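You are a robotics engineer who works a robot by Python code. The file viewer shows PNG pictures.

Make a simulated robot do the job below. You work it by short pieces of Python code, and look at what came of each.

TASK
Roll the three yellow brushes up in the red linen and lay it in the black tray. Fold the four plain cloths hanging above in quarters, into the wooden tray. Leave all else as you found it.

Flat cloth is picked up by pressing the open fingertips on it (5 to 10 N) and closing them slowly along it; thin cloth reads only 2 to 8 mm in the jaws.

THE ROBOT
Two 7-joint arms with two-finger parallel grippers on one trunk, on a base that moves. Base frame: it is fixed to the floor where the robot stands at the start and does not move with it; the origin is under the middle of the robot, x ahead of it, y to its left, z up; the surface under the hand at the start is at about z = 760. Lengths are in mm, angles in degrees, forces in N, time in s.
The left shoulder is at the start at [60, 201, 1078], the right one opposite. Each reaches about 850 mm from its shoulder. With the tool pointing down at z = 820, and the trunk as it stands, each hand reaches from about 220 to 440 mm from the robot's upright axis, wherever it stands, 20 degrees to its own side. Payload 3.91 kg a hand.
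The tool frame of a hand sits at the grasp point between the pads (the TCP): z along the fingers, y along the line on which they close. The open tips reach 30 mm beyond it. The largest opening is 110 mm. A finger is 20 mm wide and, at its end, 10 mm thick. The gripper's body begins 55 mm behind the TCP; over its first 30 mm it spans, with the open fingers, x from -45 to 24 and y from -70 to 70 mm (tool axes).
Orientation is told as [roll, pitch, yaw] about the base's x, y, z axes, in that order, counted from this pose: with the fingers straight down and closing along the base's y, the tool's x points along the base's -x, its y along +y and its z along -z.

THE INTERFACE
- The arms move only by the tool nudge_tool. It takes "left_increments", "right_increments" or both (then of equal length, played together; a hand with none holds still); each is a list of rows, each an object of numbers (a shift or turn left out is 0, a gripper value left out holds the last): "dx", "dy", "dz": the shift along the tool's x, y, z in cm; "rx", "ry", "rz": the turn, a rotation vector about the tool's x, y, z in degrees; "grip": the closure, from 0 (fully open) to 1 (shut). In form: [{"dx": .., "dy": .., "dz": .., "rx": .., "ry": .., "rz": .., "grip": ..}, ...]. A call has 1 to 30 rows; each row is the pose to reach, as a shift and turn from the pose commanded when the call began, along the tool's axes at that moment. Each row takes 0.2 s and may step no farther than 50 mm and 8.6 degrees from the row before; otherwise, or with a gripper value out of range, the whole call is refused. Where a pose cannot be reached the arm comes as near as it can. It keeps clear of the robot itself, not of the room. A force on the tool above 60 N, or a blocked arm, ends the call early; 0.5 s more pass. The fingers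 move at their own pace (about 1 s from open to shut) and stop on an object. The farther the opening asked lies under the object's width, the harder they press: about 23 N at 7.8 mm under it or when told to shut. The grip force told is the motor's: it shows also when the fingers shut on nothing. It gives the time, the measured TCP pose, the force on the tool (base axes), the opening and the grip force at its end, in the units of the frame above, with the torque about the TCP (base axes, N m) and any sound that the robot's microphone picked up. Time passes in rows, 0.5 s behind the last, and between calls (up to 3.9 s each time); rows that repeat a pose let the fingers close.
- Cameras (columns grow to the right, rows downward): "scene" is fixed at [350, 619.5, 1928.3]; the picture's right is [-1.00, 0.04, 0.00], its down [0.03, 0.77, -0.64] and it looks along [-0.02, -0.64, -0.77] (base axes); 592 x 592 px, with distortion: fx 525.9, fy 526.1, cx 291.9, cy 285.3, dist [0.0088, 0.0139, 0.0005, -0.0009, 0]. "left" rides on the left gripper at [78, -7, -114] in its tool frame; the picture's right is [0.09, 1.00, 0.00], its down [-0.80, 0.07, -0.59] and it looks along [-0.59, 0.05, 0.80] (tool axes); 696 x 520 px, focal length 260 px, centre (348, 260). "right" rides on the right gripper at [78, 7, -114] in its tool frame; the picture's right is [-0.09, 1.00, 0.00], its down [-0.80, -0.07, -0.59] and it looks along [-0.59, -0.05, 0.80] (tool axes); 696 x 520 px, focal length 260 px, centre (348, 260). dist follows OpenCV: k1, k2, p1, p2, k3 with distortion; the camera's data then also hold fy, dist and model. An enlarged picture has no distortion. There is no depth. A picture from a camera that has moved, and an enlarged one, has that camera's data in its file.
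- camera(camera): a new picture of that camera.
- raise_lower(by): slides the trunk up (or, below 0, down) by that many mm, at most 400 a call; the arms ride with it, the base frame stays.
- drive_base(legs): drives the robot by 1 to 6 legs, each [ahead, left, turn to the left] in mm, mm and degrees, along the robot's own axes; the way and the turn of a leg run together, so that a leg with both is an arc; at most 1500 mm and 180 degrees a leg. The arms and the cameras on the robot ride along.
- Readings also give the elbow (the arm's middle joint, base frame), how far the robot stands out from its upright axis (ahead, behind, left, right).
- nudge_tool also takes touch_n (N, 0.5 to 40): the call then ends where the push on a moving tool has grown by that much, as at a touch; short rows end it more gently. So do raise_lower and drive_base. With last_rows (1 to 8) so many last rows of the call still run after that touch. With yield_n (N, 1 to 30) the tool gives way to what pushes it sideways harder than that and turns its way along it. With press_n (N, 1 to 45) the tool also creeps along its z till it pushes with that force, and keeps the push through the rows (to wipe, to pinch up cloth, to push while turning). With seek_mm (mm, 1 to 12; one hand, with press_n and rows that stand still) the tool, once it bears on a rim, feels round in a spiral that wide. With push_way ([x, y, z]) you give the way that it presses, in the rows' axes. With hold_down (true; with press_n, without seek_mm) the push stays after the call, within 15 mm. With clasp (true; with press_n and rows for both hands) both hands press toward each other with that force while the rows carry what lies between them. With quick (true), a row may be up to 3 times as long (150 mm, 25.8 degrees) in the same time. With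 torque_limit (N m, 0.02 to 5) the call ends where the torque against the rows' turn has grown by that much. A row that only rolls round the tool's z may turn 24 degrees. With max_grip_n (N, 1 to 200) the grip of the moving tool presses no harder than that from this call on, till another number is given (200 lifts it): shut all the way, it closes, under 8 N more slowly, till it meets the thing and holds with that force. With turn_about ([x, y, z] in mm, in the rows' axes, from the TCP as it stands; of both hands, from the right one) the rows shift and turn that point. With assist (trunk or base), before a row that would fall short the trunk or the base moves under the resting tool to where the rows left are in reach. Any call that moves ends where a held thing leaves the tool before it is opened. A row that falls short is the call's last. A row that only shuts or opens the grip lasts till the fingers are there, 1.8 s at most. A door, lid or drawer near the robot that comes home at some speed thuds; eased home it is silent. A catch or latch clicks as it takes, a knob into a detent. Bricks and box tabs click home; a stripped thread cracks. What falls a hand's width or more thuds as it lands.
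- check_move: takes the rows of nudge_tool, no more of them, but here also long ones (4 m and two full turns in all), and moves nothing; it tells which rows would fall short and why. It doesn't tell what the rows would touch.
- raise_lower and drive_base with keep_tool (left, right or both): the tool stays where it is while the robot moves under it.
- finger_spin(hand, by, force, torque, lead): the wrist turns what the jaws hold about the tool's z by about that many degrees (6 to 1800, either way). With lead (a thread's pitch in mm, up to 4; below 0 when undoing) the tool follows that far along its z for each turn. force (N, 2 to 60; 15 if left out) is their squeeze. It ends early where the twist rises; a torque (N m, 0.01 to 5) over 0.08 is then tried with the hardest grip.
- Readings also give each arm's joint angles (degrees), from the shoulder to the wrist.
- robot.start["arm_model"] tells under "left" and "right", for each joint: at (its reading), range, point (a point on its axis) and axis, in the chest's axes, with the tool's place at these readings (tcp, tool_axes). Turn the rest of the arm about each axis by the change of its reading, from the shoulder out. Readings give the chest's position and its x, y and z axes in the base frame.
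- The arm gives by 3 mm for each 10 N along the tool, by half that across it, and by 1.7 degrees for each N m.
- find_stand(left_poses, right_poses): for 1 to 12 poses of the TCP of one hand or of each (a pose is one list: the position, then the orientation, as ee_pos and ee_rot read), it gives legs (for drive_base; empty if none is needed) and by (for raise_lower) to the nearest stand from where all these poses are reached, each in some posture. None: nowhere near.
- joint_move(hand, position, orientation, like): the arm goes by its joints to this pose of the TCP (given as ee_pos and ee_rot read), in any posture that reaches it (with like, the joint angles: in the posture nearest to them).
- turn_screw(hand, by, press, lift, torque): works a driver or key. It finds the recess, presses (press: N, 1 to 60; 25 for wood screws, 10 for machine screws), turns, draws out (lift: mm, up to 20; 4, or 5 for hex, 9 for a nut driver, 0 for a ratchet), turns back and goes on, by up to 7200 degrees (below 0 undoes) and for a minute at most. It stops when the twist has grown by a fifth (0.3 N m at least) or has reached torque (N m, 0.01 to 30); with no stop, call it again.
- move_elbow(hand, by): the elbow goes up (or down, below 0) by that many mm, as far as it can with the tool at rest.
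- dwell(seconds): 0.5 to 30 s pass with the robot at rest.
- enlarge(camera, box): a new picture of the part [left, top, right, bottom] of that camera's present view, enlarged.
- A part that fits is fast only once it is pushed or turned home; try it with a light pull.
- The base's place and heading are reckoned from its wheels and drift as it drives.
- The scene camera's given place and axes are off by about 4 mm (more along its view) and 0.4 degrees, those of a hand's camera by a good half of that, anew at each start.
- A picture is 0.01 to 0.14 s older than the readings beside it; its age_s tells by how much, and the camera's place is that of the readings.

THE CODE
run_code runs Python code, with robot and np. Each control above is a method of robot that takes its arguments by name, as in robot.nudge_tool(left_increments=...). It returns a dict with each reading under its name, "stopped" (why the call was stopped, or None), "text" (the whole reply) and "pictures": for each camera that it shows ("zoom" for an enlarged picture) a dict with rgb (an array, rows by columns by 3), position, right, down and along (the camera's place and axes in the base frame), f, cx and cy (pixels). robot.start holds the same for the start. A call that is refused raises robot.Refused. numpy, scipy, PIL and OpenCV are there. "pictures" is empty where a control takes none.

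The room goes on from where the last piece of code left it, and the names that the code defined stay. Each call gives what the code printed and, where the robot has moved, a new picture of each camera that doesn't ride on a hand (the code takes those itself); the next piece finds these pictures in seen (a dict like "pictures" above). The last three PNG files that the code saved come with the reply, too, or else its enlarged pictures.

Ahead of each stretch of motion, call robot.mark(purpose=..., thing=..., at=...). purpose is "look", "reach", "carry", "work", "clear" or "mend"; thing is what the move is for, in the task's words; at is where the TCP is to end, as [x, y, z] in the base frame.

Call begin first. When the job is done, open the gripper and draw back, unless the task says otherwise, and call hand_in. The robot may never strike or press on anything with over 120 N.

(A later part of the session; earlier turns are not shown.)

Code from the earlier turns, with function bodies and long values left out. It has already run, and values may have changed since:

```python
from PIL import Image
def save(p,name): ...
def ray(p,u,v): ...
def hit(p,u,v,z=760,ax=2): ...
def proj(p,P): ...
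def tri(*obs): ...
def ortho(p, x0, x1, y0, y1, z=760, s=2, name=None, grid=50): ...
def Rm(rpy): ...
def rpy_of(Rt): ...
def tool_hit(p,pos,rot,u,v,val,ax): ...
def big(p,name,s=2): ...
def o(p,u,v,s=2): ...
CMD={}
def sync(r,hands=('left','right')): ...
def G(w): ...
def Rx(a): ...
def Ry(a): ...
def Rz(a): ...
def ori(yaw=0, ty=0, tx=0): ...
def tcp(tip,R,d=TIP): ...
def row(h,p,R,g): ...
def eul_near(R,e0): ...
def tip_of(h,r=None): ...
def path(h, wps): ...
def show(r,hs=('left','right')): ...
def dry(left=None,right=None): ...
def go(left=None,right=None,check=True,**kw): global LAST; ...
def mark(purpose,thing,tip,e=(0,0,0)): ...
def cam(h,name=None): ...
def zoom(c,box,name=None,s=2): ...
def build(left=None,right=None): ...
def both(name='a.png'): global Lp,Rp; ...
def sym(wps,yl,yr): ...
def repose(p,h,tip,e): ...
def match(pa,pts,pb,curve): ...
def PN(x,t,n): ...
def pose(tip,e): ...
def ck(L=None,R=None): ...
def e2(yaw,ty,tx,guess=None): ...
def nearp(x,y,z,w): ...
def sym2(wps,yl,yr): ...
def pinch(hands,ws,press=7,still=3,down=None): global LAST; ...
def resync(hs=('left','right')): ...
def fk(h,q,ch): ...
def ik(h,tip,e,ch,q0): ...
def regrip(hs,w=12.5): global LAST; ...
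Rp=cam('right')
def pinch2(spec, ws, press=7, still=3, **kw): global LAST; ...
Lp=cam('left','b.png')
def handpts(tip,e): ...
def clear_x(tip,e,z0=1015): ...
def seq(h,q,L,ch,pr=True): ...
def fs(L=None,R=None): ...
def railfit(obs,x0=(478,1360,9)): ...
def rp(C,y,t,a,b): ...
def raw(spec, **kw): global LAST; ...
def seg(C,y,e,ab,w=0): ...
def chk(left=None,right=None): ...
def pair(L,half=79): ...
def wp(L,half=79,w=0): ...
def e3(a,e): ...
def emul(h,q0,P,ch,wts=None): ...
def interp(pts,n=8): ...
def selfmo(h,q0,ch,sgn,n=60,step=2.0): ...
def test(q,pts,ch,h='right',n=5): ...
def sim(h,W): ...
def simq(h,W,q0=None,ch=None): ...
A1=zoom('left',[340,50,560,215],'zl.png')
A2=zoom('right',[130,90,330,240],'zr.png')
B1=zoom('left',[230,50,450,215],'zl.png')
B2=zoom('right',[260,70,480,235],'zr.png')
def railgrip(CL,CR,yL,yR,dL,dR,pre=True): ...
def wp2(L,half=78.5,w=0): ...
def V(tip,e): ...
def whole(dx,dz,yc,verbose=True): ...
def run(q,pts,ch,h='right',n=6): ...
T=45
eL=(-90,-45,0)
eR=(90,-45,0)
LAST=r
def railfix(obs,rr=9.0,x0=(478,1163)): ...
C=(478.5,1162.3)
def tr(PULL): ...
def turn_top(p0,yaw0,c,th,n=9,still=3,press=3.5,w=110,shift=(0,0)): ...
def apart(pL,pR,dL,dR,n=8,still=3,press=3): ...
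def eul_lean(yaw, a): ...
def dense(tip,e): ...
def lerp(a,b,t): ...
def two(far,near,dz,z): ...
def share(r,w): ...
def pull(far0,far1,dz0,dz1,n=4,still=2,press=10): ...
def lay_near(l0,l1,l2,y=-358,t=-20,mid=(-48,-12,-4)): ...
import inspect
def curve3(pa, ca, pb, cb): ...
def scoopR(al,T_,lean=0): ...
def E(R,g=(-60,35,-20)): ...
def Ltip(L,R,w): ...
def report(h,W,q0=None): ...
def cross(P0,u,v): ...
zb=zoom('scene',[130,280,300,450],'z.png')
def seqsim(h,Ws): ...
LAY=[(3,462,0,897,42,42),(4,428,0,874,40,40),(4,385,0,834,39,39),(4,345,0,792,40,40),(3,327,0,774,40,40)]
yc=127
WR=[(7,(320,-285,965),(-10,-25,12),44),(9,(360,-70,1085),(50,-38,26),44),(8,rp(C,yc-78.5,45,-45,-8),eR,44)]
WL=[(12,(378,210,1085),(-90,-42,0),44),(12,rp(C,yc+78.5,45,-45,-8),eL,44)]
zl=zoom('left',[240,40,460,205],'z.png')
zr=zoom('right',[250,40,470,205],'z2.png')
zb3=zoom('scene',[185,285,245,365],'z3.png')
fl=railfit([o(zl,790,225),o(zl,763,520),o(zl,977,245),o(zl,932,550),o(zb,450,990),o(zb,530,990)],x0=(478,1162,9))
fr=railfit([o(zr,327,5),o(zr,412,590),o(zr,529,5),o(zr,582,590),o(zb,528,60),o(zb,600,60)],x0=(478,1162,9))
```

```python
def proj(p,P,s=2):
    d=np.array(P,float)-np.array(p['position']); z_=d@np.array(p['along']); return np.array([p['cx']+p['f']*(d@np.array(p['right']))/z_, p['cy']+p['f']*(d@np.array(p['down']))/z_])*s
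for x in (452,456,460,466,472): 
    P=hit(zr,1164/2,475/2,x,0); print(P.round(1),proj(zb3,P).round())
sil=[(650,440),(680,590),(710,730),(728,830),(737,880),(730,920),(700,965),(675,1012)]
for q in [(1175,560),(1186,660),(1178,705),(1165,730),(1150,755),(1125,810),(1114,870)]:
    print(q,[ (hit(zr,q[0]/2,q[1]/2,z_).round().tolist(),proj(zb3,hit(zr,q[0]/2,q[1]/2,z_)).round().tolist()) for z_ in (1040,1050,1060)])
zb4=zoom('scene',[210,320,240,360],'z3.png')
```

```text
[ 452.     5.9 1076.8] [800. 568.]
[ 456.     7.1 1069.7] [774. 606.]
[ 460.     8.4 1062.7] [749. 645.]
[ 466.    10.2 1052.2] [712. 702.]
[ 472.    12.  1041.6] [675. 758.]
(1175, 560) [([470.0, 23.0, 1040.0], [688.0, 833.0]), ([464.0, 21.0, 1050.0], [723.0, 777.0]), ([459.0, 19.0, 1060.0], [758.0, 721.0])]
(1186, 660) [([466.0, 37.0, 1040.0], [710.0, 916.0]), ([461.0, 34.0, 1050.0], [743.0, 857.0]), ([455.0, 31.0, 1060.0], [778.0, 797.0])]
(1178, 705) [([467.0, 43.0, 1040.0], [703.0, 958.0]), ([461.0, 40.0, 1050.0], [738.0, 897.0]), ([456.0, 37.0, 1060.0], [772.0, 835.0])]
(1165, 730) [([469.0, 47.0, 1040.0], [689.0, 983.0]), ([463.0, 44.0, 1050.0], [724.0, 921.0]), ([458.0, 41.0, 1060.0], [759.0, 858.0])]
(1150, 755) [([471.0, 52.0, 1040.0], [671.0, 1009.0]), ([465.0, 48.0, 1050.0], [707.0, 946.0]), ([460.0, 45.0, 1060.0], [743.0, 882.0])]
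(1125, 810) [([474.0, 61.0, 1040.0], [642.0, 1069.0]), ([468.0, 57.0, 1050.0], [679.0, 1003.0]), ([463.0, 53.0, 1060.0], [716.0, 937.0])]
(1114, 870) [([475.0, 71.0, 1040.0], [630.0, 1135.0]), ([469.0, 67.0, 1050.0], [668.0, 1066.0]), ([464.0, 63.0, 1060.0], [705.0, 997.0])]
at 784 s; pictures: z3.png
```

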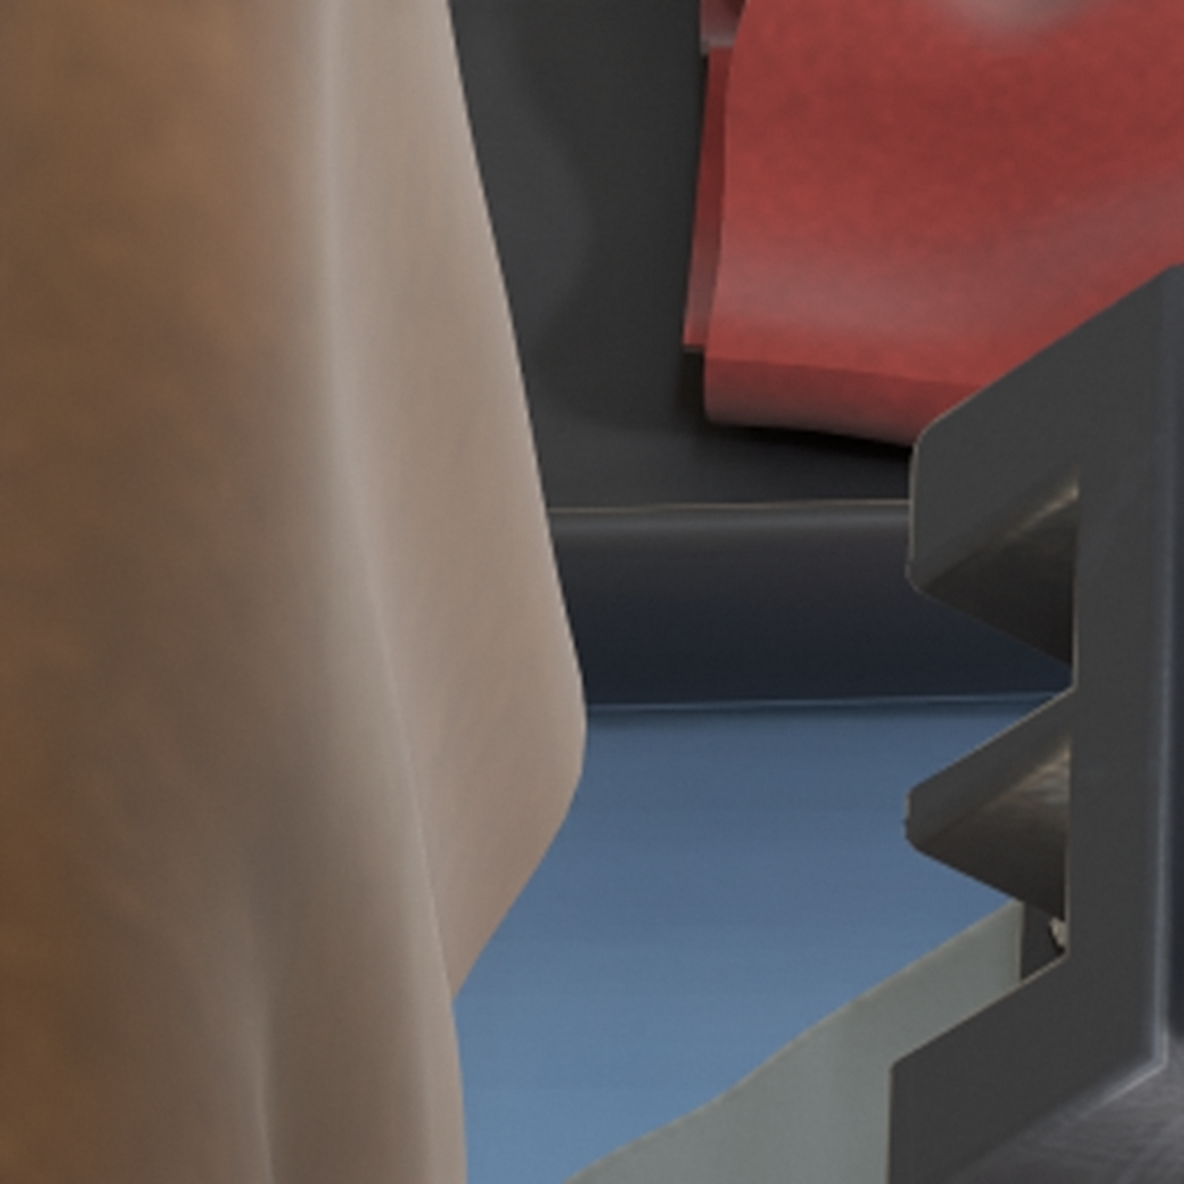

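```python
import linecache
fn=railgrip.__code__.co_filename
keys=[k for k in linecache.cache if k[:4]==fn[:4]]
import re
proj2=proj
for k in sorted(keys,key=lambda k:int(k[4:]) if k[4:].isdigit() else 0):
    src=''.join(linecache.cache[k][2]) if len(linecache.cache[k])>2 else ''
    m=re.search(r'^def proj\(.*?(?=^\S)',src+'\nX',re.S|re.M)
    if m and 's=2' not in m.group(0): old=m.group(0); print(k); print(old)
exec(old)
used=set()
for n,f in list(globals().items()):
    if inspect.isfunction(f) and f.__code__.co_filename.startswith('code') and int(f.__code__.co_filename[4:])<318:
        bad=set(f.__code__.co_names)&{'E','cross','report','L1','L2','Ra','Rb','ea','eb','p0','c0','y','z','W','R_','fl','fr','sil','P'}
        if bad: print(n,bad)
try:
    print('front L',tri(o(A1,134,358),o(B1,192,253)),'rear L',tri(o(A1,218,375),o(B1,311,273)))
    print('front R',tri(o(A2,1280,316),o(B2,1018,310)),'rear R',tri(o(A2,1134,294),o(B2,884,289)))
except Exception as e: print(e)
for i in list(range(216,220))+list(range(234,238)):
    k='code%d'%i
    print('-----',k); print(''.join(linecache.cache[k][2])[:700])
```

```text
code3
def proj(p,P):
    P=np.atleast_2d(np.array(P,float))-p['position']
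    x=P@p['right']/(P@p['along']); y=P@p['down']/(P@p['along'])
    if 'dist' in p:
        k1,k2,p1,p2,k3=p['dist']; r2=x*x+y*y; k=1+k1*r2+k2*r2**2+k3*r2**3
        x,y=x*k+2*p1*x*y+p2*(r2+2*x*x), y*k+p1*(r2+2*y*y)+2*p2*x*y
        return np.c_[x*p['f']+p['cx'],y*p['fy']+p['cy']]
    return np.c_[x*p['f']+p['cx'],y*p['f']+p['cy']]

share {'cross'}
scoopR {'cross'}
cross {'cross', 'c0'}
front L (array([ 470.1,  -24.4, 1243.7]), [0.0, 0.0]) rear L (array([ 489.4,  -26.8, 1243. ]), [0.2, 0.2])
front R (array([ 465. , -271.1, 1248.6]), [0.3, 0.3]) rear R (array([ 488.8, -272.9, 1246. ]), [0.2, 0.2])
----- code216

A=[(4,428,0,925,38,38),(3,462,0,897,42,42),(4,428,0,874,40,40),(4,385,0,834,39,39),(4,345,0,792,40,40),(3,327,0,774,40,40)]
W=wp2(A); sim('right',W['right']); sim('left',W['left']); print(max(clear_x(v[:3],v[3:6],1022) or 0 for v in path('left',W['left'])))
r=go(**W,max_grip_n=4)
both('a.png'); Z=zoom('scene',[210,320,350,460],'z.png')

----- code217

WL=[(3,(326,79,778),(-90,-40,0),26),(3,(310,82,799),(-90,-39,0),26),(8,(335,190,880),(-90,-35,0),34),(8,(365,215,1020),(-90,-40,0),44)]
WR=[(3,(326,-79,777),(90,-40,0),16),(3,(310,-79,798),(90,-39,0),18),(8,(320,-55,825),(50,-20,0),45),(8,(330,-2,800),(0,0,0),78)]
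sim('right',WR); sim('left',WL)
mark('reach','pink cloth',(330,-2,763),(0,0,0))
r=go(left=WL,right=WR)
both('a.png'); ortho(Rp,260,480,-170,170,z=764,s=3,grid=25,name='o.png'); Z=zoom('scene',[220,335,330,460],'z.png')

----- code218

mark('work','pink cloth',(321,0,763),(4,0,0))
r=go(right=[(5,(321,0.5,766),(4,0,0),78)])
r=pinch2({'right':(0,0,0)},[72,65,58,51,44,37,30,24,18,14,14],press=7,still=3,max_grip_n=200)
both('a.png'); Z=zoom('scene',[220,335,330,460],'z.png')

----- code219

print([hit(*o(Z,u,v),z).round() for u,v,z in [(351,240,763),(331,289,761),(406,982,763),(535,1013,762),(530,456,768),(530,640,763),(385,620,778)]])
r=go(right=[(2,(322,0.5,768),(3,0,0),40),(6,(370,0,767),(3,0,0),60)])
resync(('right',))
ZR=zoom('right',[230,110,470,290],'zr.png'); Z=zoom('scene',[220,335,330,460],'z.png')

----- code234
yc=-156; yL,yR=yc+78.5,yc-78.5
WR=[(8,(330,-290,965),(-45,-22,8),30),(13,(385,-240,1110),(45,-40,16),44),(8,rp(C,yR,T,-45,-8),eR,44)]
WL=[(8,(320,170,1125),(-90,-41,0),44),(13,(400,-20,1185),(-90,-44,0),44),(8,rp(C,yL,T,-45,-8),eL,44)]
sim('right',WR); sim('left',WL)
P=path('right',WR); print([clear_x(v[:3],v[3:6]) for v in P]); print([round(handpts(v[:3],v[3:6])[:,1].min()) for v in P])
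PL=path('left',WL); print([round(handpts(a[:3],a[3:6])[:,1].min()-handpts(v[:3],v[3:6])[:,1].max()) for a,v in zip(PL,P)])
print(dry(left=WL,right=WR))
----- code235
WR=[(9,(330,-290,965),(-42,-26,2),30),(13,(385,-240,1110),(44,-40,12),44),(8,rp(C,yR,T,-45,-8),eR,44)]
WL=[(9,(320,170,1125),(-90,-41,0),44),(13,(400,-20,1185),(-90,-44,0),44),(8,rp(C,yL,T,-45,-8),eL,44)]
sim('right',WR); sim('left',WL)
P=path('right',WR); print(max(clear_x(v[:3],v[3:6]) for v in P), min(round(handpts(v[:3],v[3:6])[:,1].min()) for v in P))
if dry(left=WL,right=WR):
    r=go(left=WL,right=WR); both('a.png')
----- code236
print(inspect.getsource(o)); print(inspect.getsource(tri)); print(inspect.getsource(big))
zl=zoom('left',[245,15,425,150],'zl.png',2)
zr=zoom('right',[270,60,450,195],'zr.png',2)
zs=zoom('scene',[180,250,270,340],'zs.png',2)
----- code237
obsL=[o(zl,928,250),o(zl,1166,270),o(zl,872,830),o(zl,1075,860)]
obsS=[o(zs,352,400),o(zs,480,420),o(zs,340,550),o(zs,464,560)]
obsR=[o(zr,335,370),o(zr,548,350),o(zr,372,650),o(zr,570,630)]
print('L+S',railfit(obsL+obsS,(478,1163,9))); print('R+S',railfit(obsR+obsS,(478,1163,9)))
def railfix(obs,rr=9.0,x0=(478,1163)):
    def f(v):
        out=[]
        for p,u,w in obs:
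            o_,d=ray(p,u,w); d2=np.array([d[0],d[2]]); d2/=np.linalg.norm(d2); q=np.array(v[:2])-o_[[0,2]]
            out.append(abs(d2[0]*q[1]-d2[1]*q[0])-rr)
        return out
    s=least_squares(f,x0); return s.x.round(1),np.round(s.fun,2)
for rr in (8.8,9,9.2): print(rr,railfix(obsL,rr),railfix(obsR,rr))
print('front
at 784 s; pictures: none, as the robot has not moved
```

```python
del cross
resync()
yc=128; yL,yR=yc+78.5,yc-78.5
CL=(478.3,1163.5); CR=(478.4,1162.8)
mark('reach','brown cloth',rp(CR,yR,T,-13,0),eR)
r=railgrip(CL,CR,yL,yR,7.5,14)
zl=zoom('left',[235,60,465,285],'zl.png',1); zr=zoom('right',[235,60,465,285],'zr.png',1)
Image.fromarray(np.hstack([zl['rgb'],zr['rgb']])).save('a.png')
```

```text
left: tip [ 483.3  206.7 1153.5] eul [-90.1 -44.9   0. ] F [0.  0.  0.1] w 43.5 gf 0.0 elb [  40.  352. 1330.] q [ 21  24  46  84 -62  50 -52]
right: tip [ 488.4   49.6 1147.6] eul [ 90.  -45.2  -0. ] F [1.2 0.1 0.4] w 43.5 gf 0.2 elb [  34.  -75. 1345.] q [-60  48 -43  66 -11  44 -55]
t 785.8 stopped: None chest z 1057.8
  >> ["left joints allow a turn about the tool's z of: [120.0, -240.0]", "right joints allow a turn about the tool's z of: [260.0, -130.0]", 'stops so far: 2']
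left: tip [ 468.9  206.8 1173.1] eul [-90.1 -45.   -0.1] F [-0.1  0.2 -0.4] w 3.7 gf 3.8 elb [  24.  351. 1338.] q [ 22  22  48  84 -58  52 -54]
right: tip [ 469.1   49.4 1173. ] eul [ 90.1 -44.8  -0. ] F [1.8 0.4 1.8] w 3.7 gf 4.8 elb [  19.  -84. 1354.] q [-62  45 -43  66 -12  48 -55]
t 792.3 stopped: None chest z 1057.7
  >> ["left joints allow a turn about the tool's z of: [120.0, -240.0]", "right joints allow a turn about the tool's z of: [260.0, -130.0]", 'stops so far: 2']
at 793 s; pictures: scene, zl.png, zr.png, a.png
```

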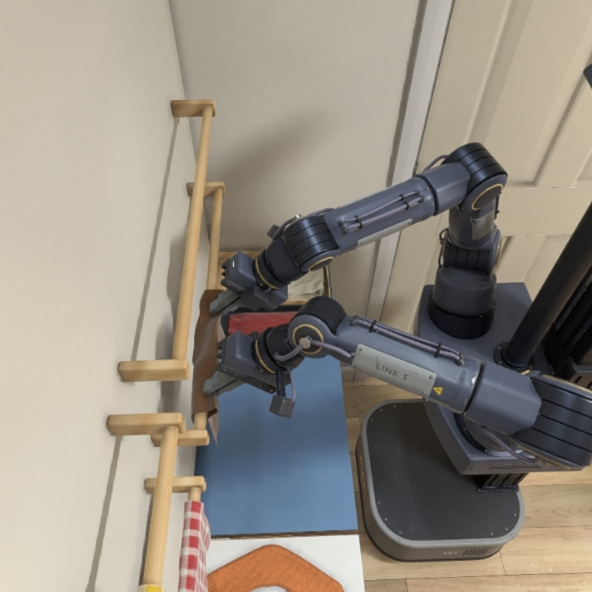

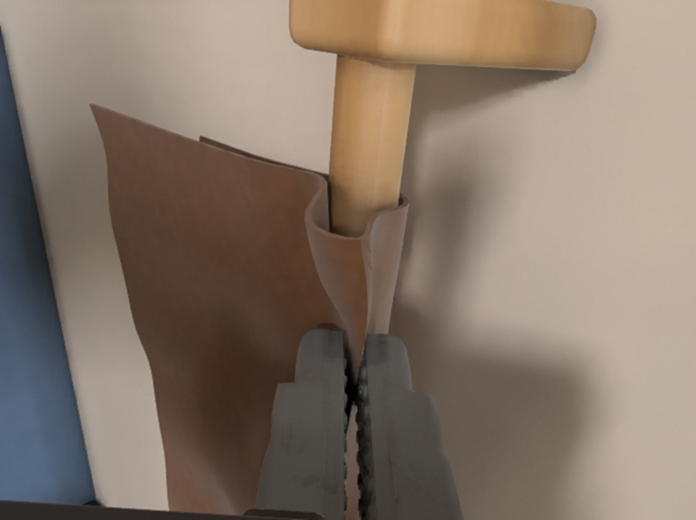

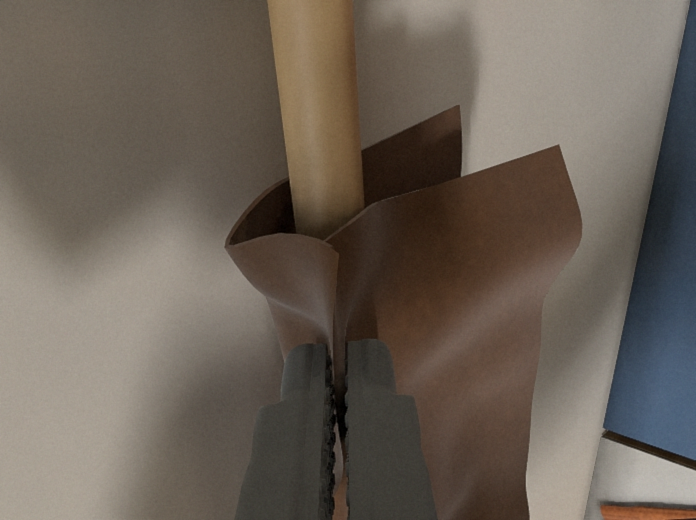

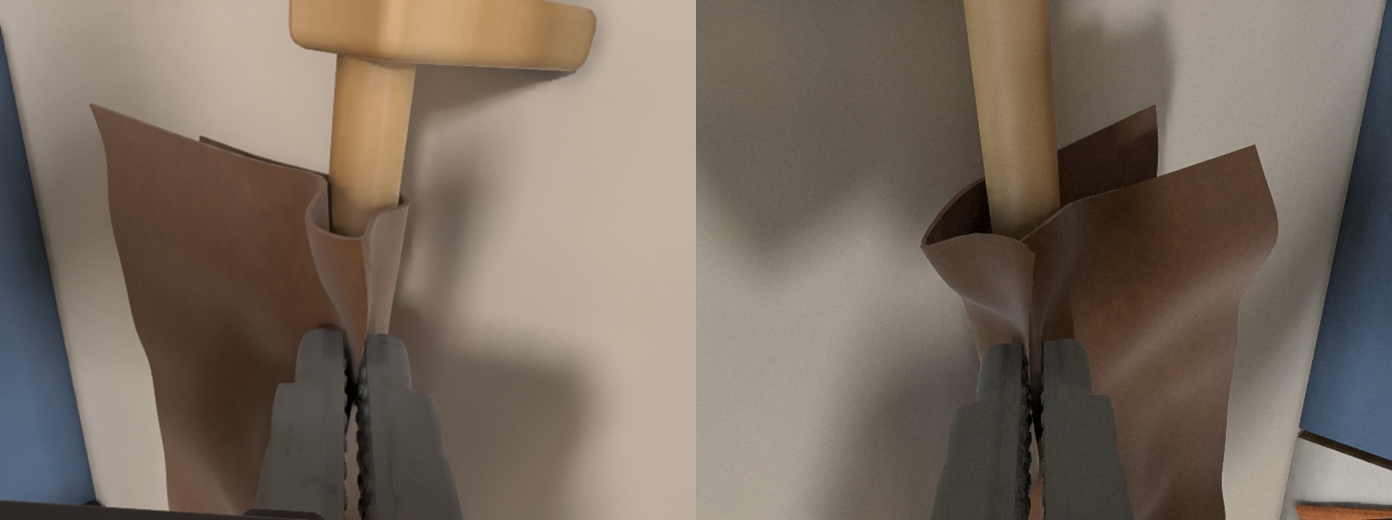

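```python
rz=1163
for trs in ((41,30,24,28,38),(44,38,35,36,38),(44,42,44,46,42),(44,36,28,22,28)):
    PULL=[(3,447,yc,rz+28,44,trs[0]),(7,342,yc,rz+24,38,trs[1]),(6,350,yc*.75,1085,35,trs[2]),(6,395,yc*.3,980,36,trs[3]),(5,428,0,930,38,trs[4])]
    print(trs); seqsim('right',[wp2(PULL)['right'],wp2(LAY)['right']])
seqsim('left',[wp2(PULL)['left'],wp2(LAY)['left']])
```

```text
(41, 30, 24, 28, 38)
right end [428 -78 930  90 -38   0   0] elb [  66  -97 1338] y -124..-85 q [-51  48 -43 104  -9   7 -61] dqmax 6.0 clearx 456
right end [327 -78 774  90 -40   0   0] elb [  95   12 1242] y -90..11 q [-55  73 -41 123   4 -29 -54] dqmax 3.0 clearx 452
(44, 38, 35, 36, 38)
right end [428 -78 930  90 -38   0   0] elb [  67 -102 1339] y -126..-84 q [-50  47 -42 104 -16   7 -54] dqmax 4.0 clearx 454
right end [327 -78 774  90 -40   0   0] elb [  86   26 1234] y -92..25 q [-57  75 -44 123  -1 -29 -47] dqmax 3.0 clearx 452
(44, 42, 44, 46, 42)
right end [428 -78 930  90 -42   0   0] elb [  60  -81 1335] y -126..-55 q [-54  50 -46 107 -29   1 -39] dqmax 5.0 clearx 454
right end [327 -78 774  90 -40   0   0] elb [  67   51 1216] y -79..50 q [-61  79 -48 123 -10 -30 -33] dqmax 3.0 clearx 451
(44, 36, 28, 22, 28)
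right end [428 -78 930  90 -28   0   0] elb [  82 -123 1337] y -125..-84 q [-44  46 -36  96  -5  23 -69] dqmax 4.0 clearx 454
right end [327 -78 774  90 -40   0   0] elb [ 100    3 1246] y -109..3 q [-53  72 -39 123   6 -29 -58] dqmax 10.0 clearx 456
left end [428  78 930 -90 -38   0   0] elb [ 144  307 1276] y 306..350 q [  6  45  35 105 -97  47  -3] dqmax 6.0 clearx 454
left end [327  78 774 -90 -40   0   0] elb [ 211  295 1176] y 294..303 q [   9   65   27  123 -140   62   38] dqmax 5.0 clearx 452
at 793 s; pictures: none, as the robot has not moved
```

```python
PULL=[(3,447,yc,rz+28,44,41),(7,342,yc,rz+24,38,32),(6,350,yc*.75,1085,35,26),(6,395,yc*.3,980,36,28),(5,428,0,930,38,36)]
rest=[[(3,(326,-79,777),(90,-40,0),16),(3,(310,-79,798),(90,-39,0),18),(8,(320,-55,825),(50,-20,0),45),(8,(330,-2,800),(0,0,0),78)],
 [(5,(341,0,765),(0,0,0),78)],[(6,(385,0,790),(0,0,0),56)],[(6,(385,0,900),(0,0,0),0)],
 [(8,(352,-190,932),(-48,-12,-4),0),(8,(408,-358,925),(-90,-17,-3),0)],
 [(3,(406,-358,890),(-90,-18,-2),0),(3,(378,-358,858),(-90,-19,0),0),(4,(336,-358,830),(-90,-20,1),0),(4,(294,-358,810),(-90,-21,2),0),(4,(256,-358,798),(-90,-21,2),0)]]
seqsim('right',[wp2(PULL)['right'],wp2(LAY)['right']]+rest)
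print(dry(**wp2(PULL)))
```

```text
right end [428 -78 930  90 -36   0   0] elb [  69 -105 1339] y -125..-85 q [-49  47 -41 103  -9  10 -62] dqmax 5.0 clearx 456
right end [327 -78 774  90 -40   0   0] elb [  95   12 1242] y -95..11 q [-55  73 -41 123   4 -29 -54] dqmax 5.0 clearx 453
right end [330  -2 800   0   0   0  78] elb [ 106   -9 1253] y -67..11 q [-51  70 -44  88  34  46   2] dqmax 6.0 clearx 377
right end [341   0 765   0   0   0  78] elb [ 126   -5 1226] y -8..-4 q [-48  75 -42  85  35  44   1] dqmax 1.0 clearx 388
right end [385   0 790   0   0   0  56] elb [ 140  -14 1217] y -13..-5 q [-45  75 -45  74  33  52   3] dqmax 2.0 clearx 432
right end [385   0 900   0   0   0   0] elb [ 106  -28 1271] y -28..-15 q [-50  66 -50  73  28  64   6] dqmax 3.0 clearx 452
right end [ 408 -358  925  -90  -17   -3    0] elb [ 142 -157 1299] y -156..-30 q [-28  52 -71  89  48  48  38] dqmax 5.0 clearx 450
right end [ 256 -358  798  -90  -21    2    0] elb [ 105 -300 1315] y -300..-159 q [  1  36 -38 123  92  16 -30] dqmax 6.0 clearx 449
check: every row is in reach
True
at 794 s; pictures: scene
```

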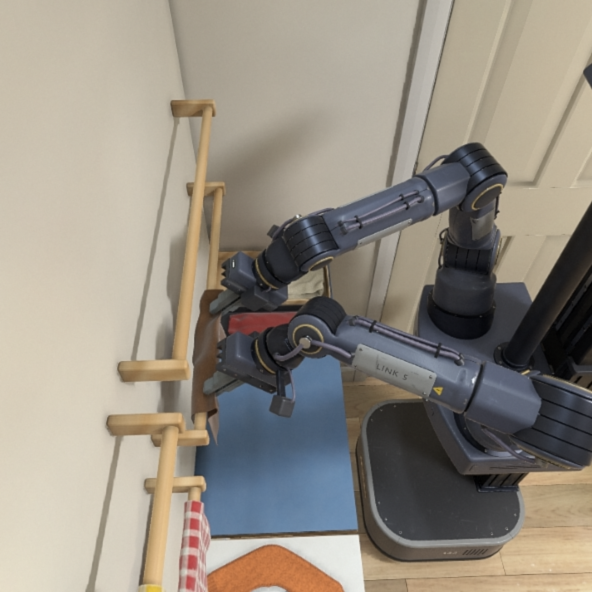

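```python
mark('carry','brown cloth',(428,-78.5,930),(90,-36,0))
r=go(**wp2(PULL),max_grip_n=9); both('a.png'); zs=zoom('scene',[200,300,340,440],'zs.png',2)
```

```text
left: tip [427.9  78.5 930.6] eul [-89.9 -38.   -0. ] F [ 0.1 -0.2  0.1] w 2.4 gf 9.1 elb [ 142.  307. 1278.] q [  6  44  35 105 -97  47  -2]
right: tip [427.1 -78.7 930.6] eul [ 90.1 -35.9  -0. ] F [1.2 0.1 0. ] w 2.7 gf 8.3 elb [  66. -107. 1341.] q [-50  46 -41 103 -10  11 -61]
t 800.1 stopped: None chest z 1057.1
  >> ["left joints allow a turn about the tool's z of: [170.0, -180.0]", "right joints allow a turn about the tool's z of: [300.0, -160.0]", 'stops so far: 2']
at 800 s; pictures: scene, a.png, zs.png
```

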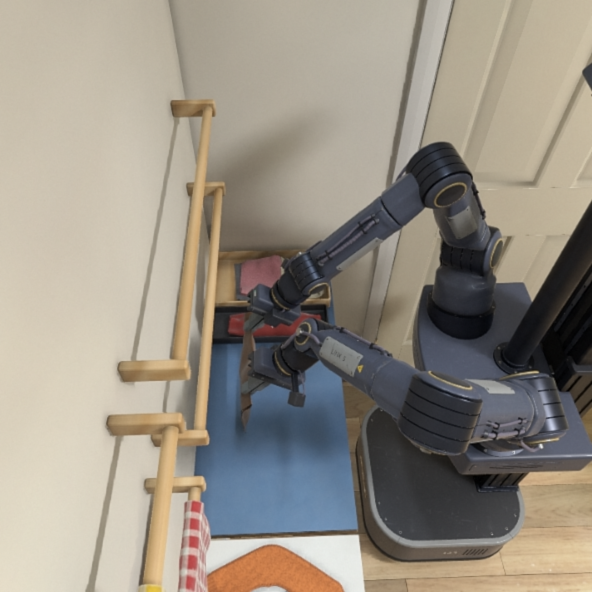

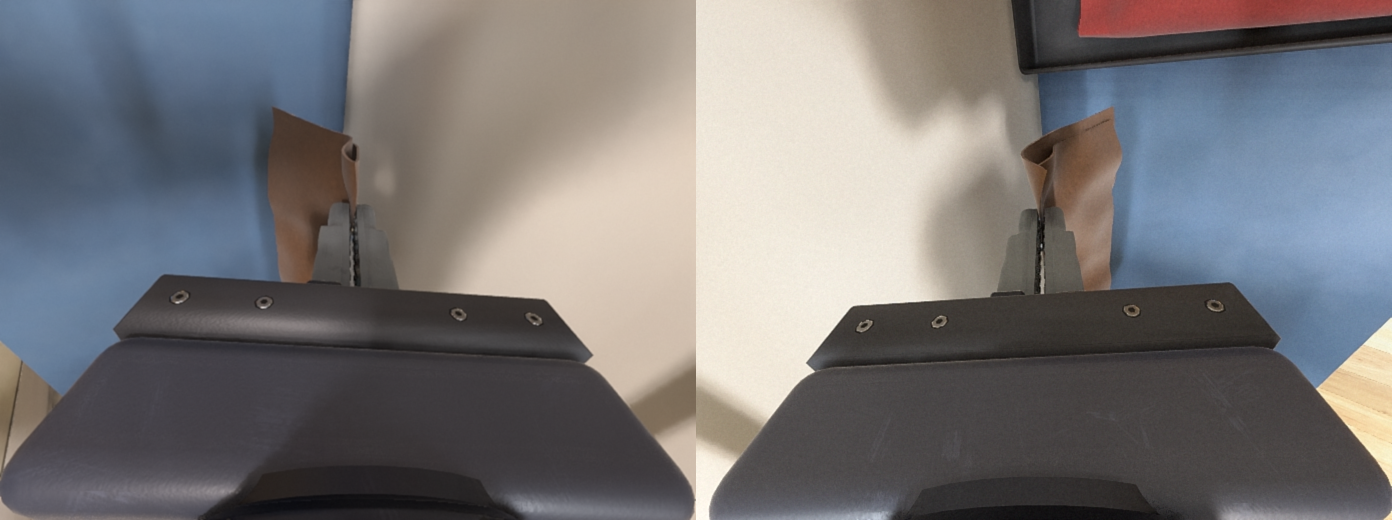

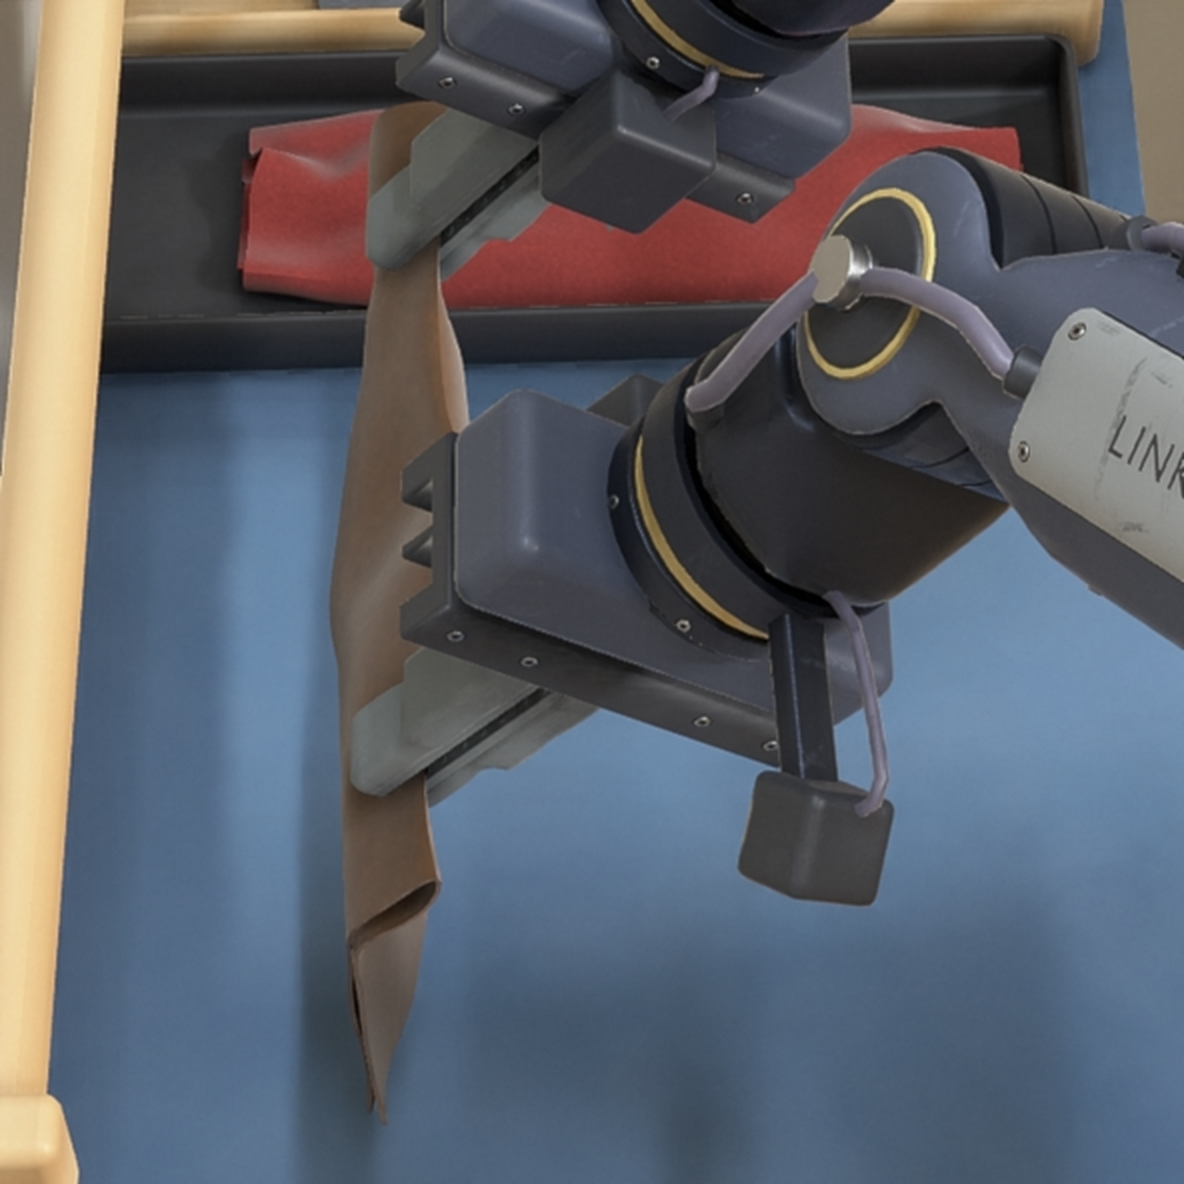

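```python
print(tri(o(zs,384,1123),(Lp,273,108)))
mark('work','brown cloth',(327,-78.5,774),(90,-40,0))
r=go(**wp2(LAY)); both('a.png'); zs=zoom('scene',[200,320,340,460],'zs.png',2)
zl=zoom('left',[310,80,500,225],'zl.png',1); zr=zoom('right',[200,90,400,240],'zr.png',1)
Image.fromarray(np.hstack([zl['rgb'],zr['rgb']])).save('b.png'); both('a.png'); zs=zoom('scene',[200,320,340,460],'zs.png',2)
```

```text
(array([433.2, 124.5, 824.6]), [1.6, 1.6])
left: tip [326.2  78.9 774.5] eul [-89.9 -39.7  -0. ] F [ 0.2 -0.1 -0.1] w 2.4 gf 8.7 elb [ 210.  294. 1179.] q [   9   64   27  123 -139   62   38]
right: tip [326.  -77.6 775.1] eul [ 90.1 -39.7   0.1] F [1.2 0.  0.3] w 2.7 gf 8.4 elb [  95.    7. 1246.] q [-55  72 -40 123   5 -29 -56]
t 804.2 stopped: None chest z 1057.5
  >> ["left joints allow a turn about the tool's z of: [150.0, -190.0]", "right joints allow a turn about the tool's z of: [360.0, -110.0]", 'stops so far: 2']
at 804 s; pictures: scene, b.png, a.png, zs.png
```

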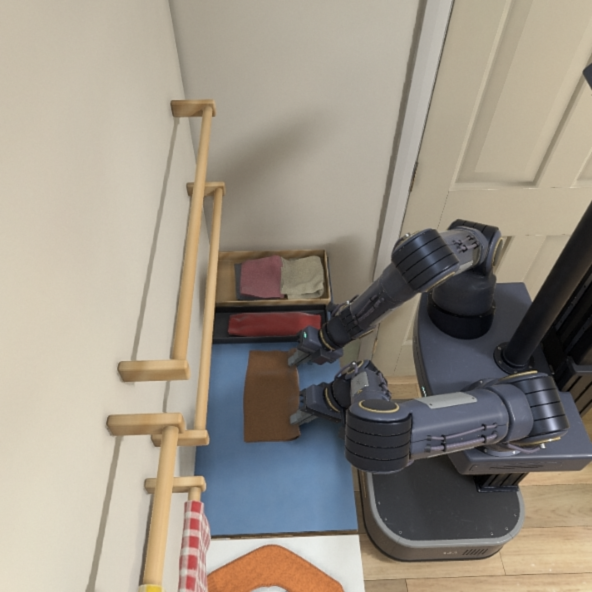

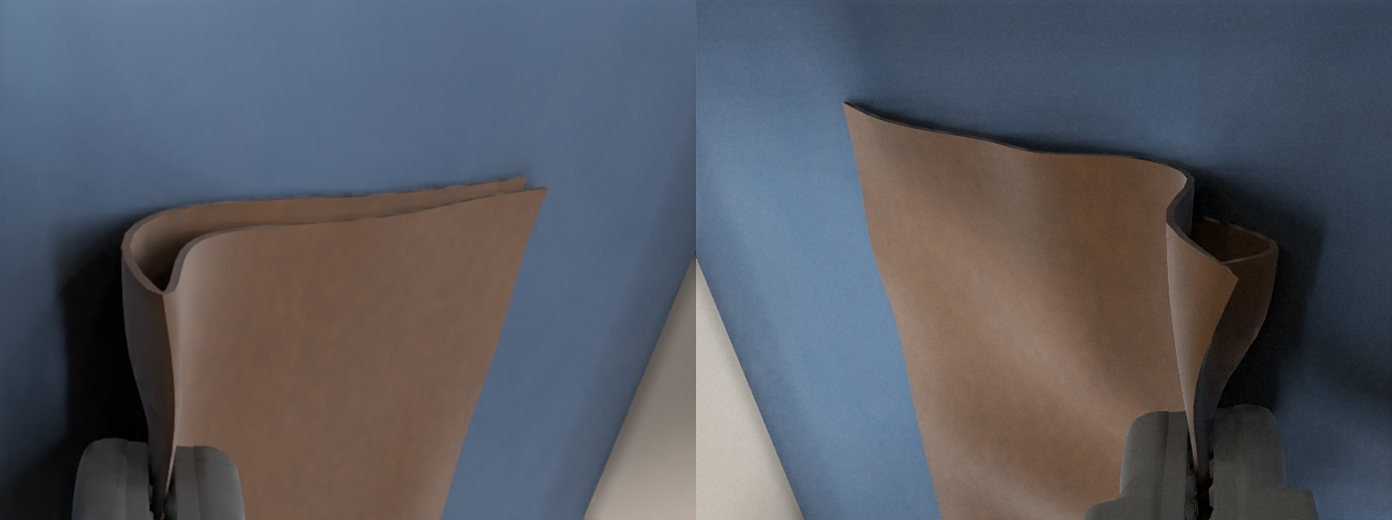

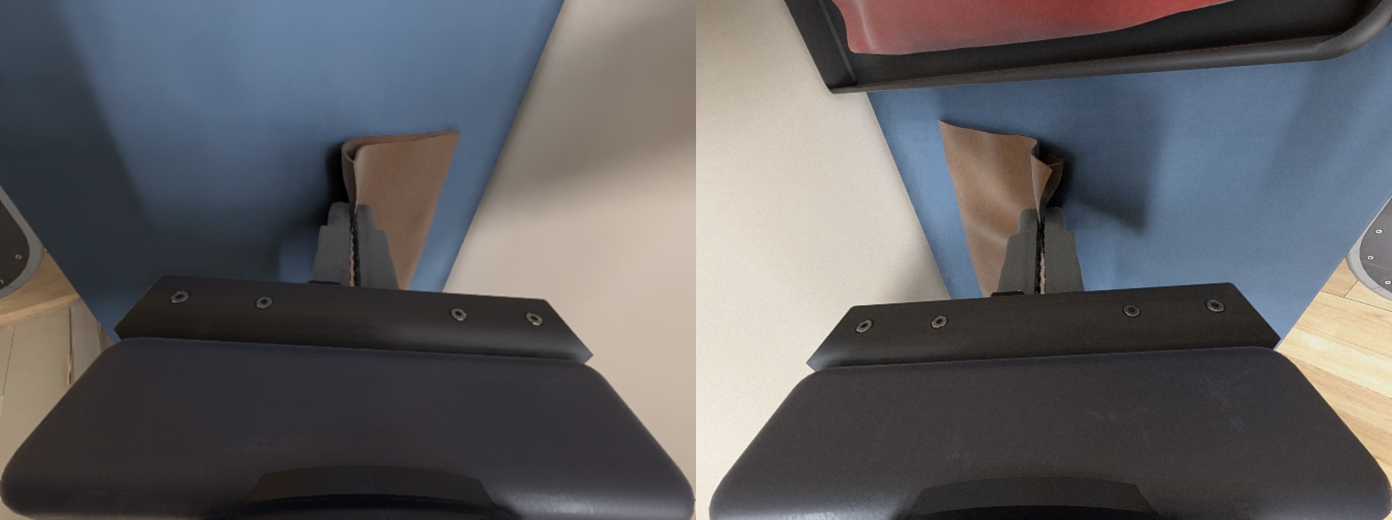

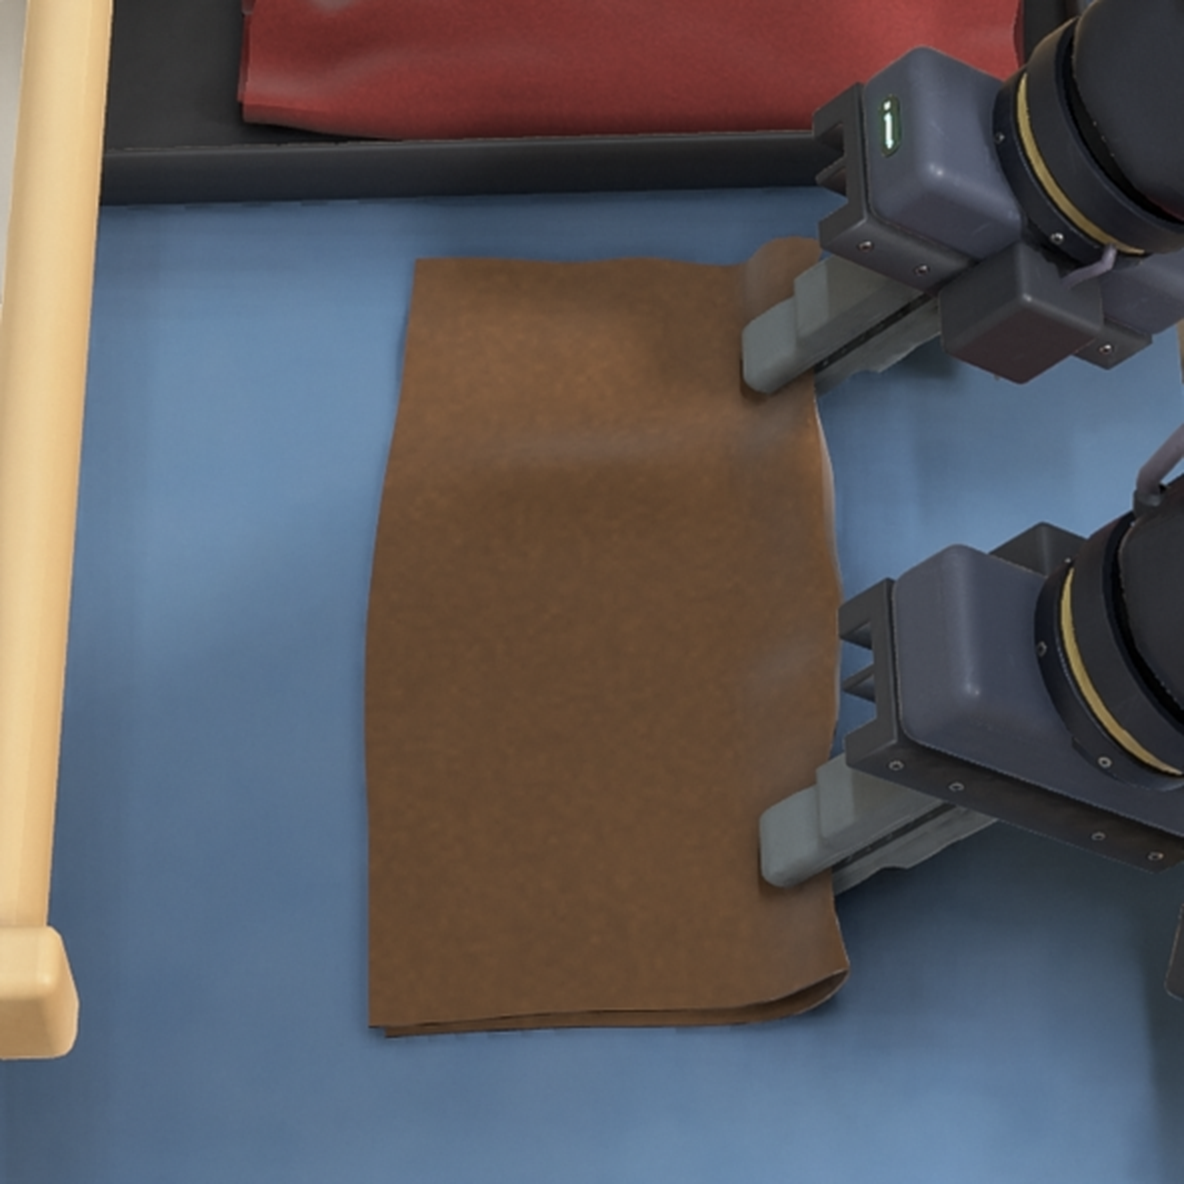

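```python
WL=[(3,(326,79,778),(-90,-40,0),24),(3,(310,82,799),(-90,-39,0),26),(8,(312,175,860),(-90,-37,0),34),(8,(330,230,940),(-90,-36,0),44)]
WR=[(3,(326,-79,778),(90,-40,0),22),(3,(310,-79,799),(90,-39,0),24),(8,(316,-55,828),(50,-20,0),45),(8,(326,-1,805),(0,0,0),76)]
sim('right',WR); sim('left',WL)
mark('reach','brown cloth',(326,-1,805),(0,0,0))
r=go(left=WL,right=WR,max_grip_n=200)
both('a.png'); ortho(Rp,260,480,-170,170,z=764,s=3,grid=25,name='o.png'); Z=zoom('scene',[220,335,330,460],'z.png')
```

```text
right elb y -66..7 x<=99 z>=1244 end [ 100.   -5. 1255.] qend [-53  70 -46  89  35  47   1] qmin [-57  54 -46  89   4 -29 -56] qmax [-52  72 -37 127  35  47   1]
left elb y 293..362 x<=211 z>=1177 end [   2.  345. 1349.] qend [ 22  17  24 127 -93  22 -12] qmin [   8   17   24  123 -140   22  -12] qmax [ 22  65  30 132 -93  62  38]
left: tip [329.5 230.4 941. ] eul [-90.2 -36.1   0.1] F [ 0.1  0.1 -0.3] w 43.5 gf 0.1 elb [  -2.  346. 1349.] q [ 23  16  25 127 -92  23 -13]
right: tip [324.8  -0.2 806.1] eul [-0.1  0.1 -0.2] F [ 0.9 -0.7 -0.1] w 76.2 gf 0.0 elb [  97.   -6. 1257.] q [-53  69 -46  90  34  46   2]
t 810.3 stopped: None chest z 1057.1
  >> ["left joints allow a turn about the tool's z of: [160.0, -180.0]", "right joints allow a turn about the tool's z of: [190.0, -240.0]", 'stops so far: 2']
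at 810 s; pictures: scene, a.png, o.png, z.png
```

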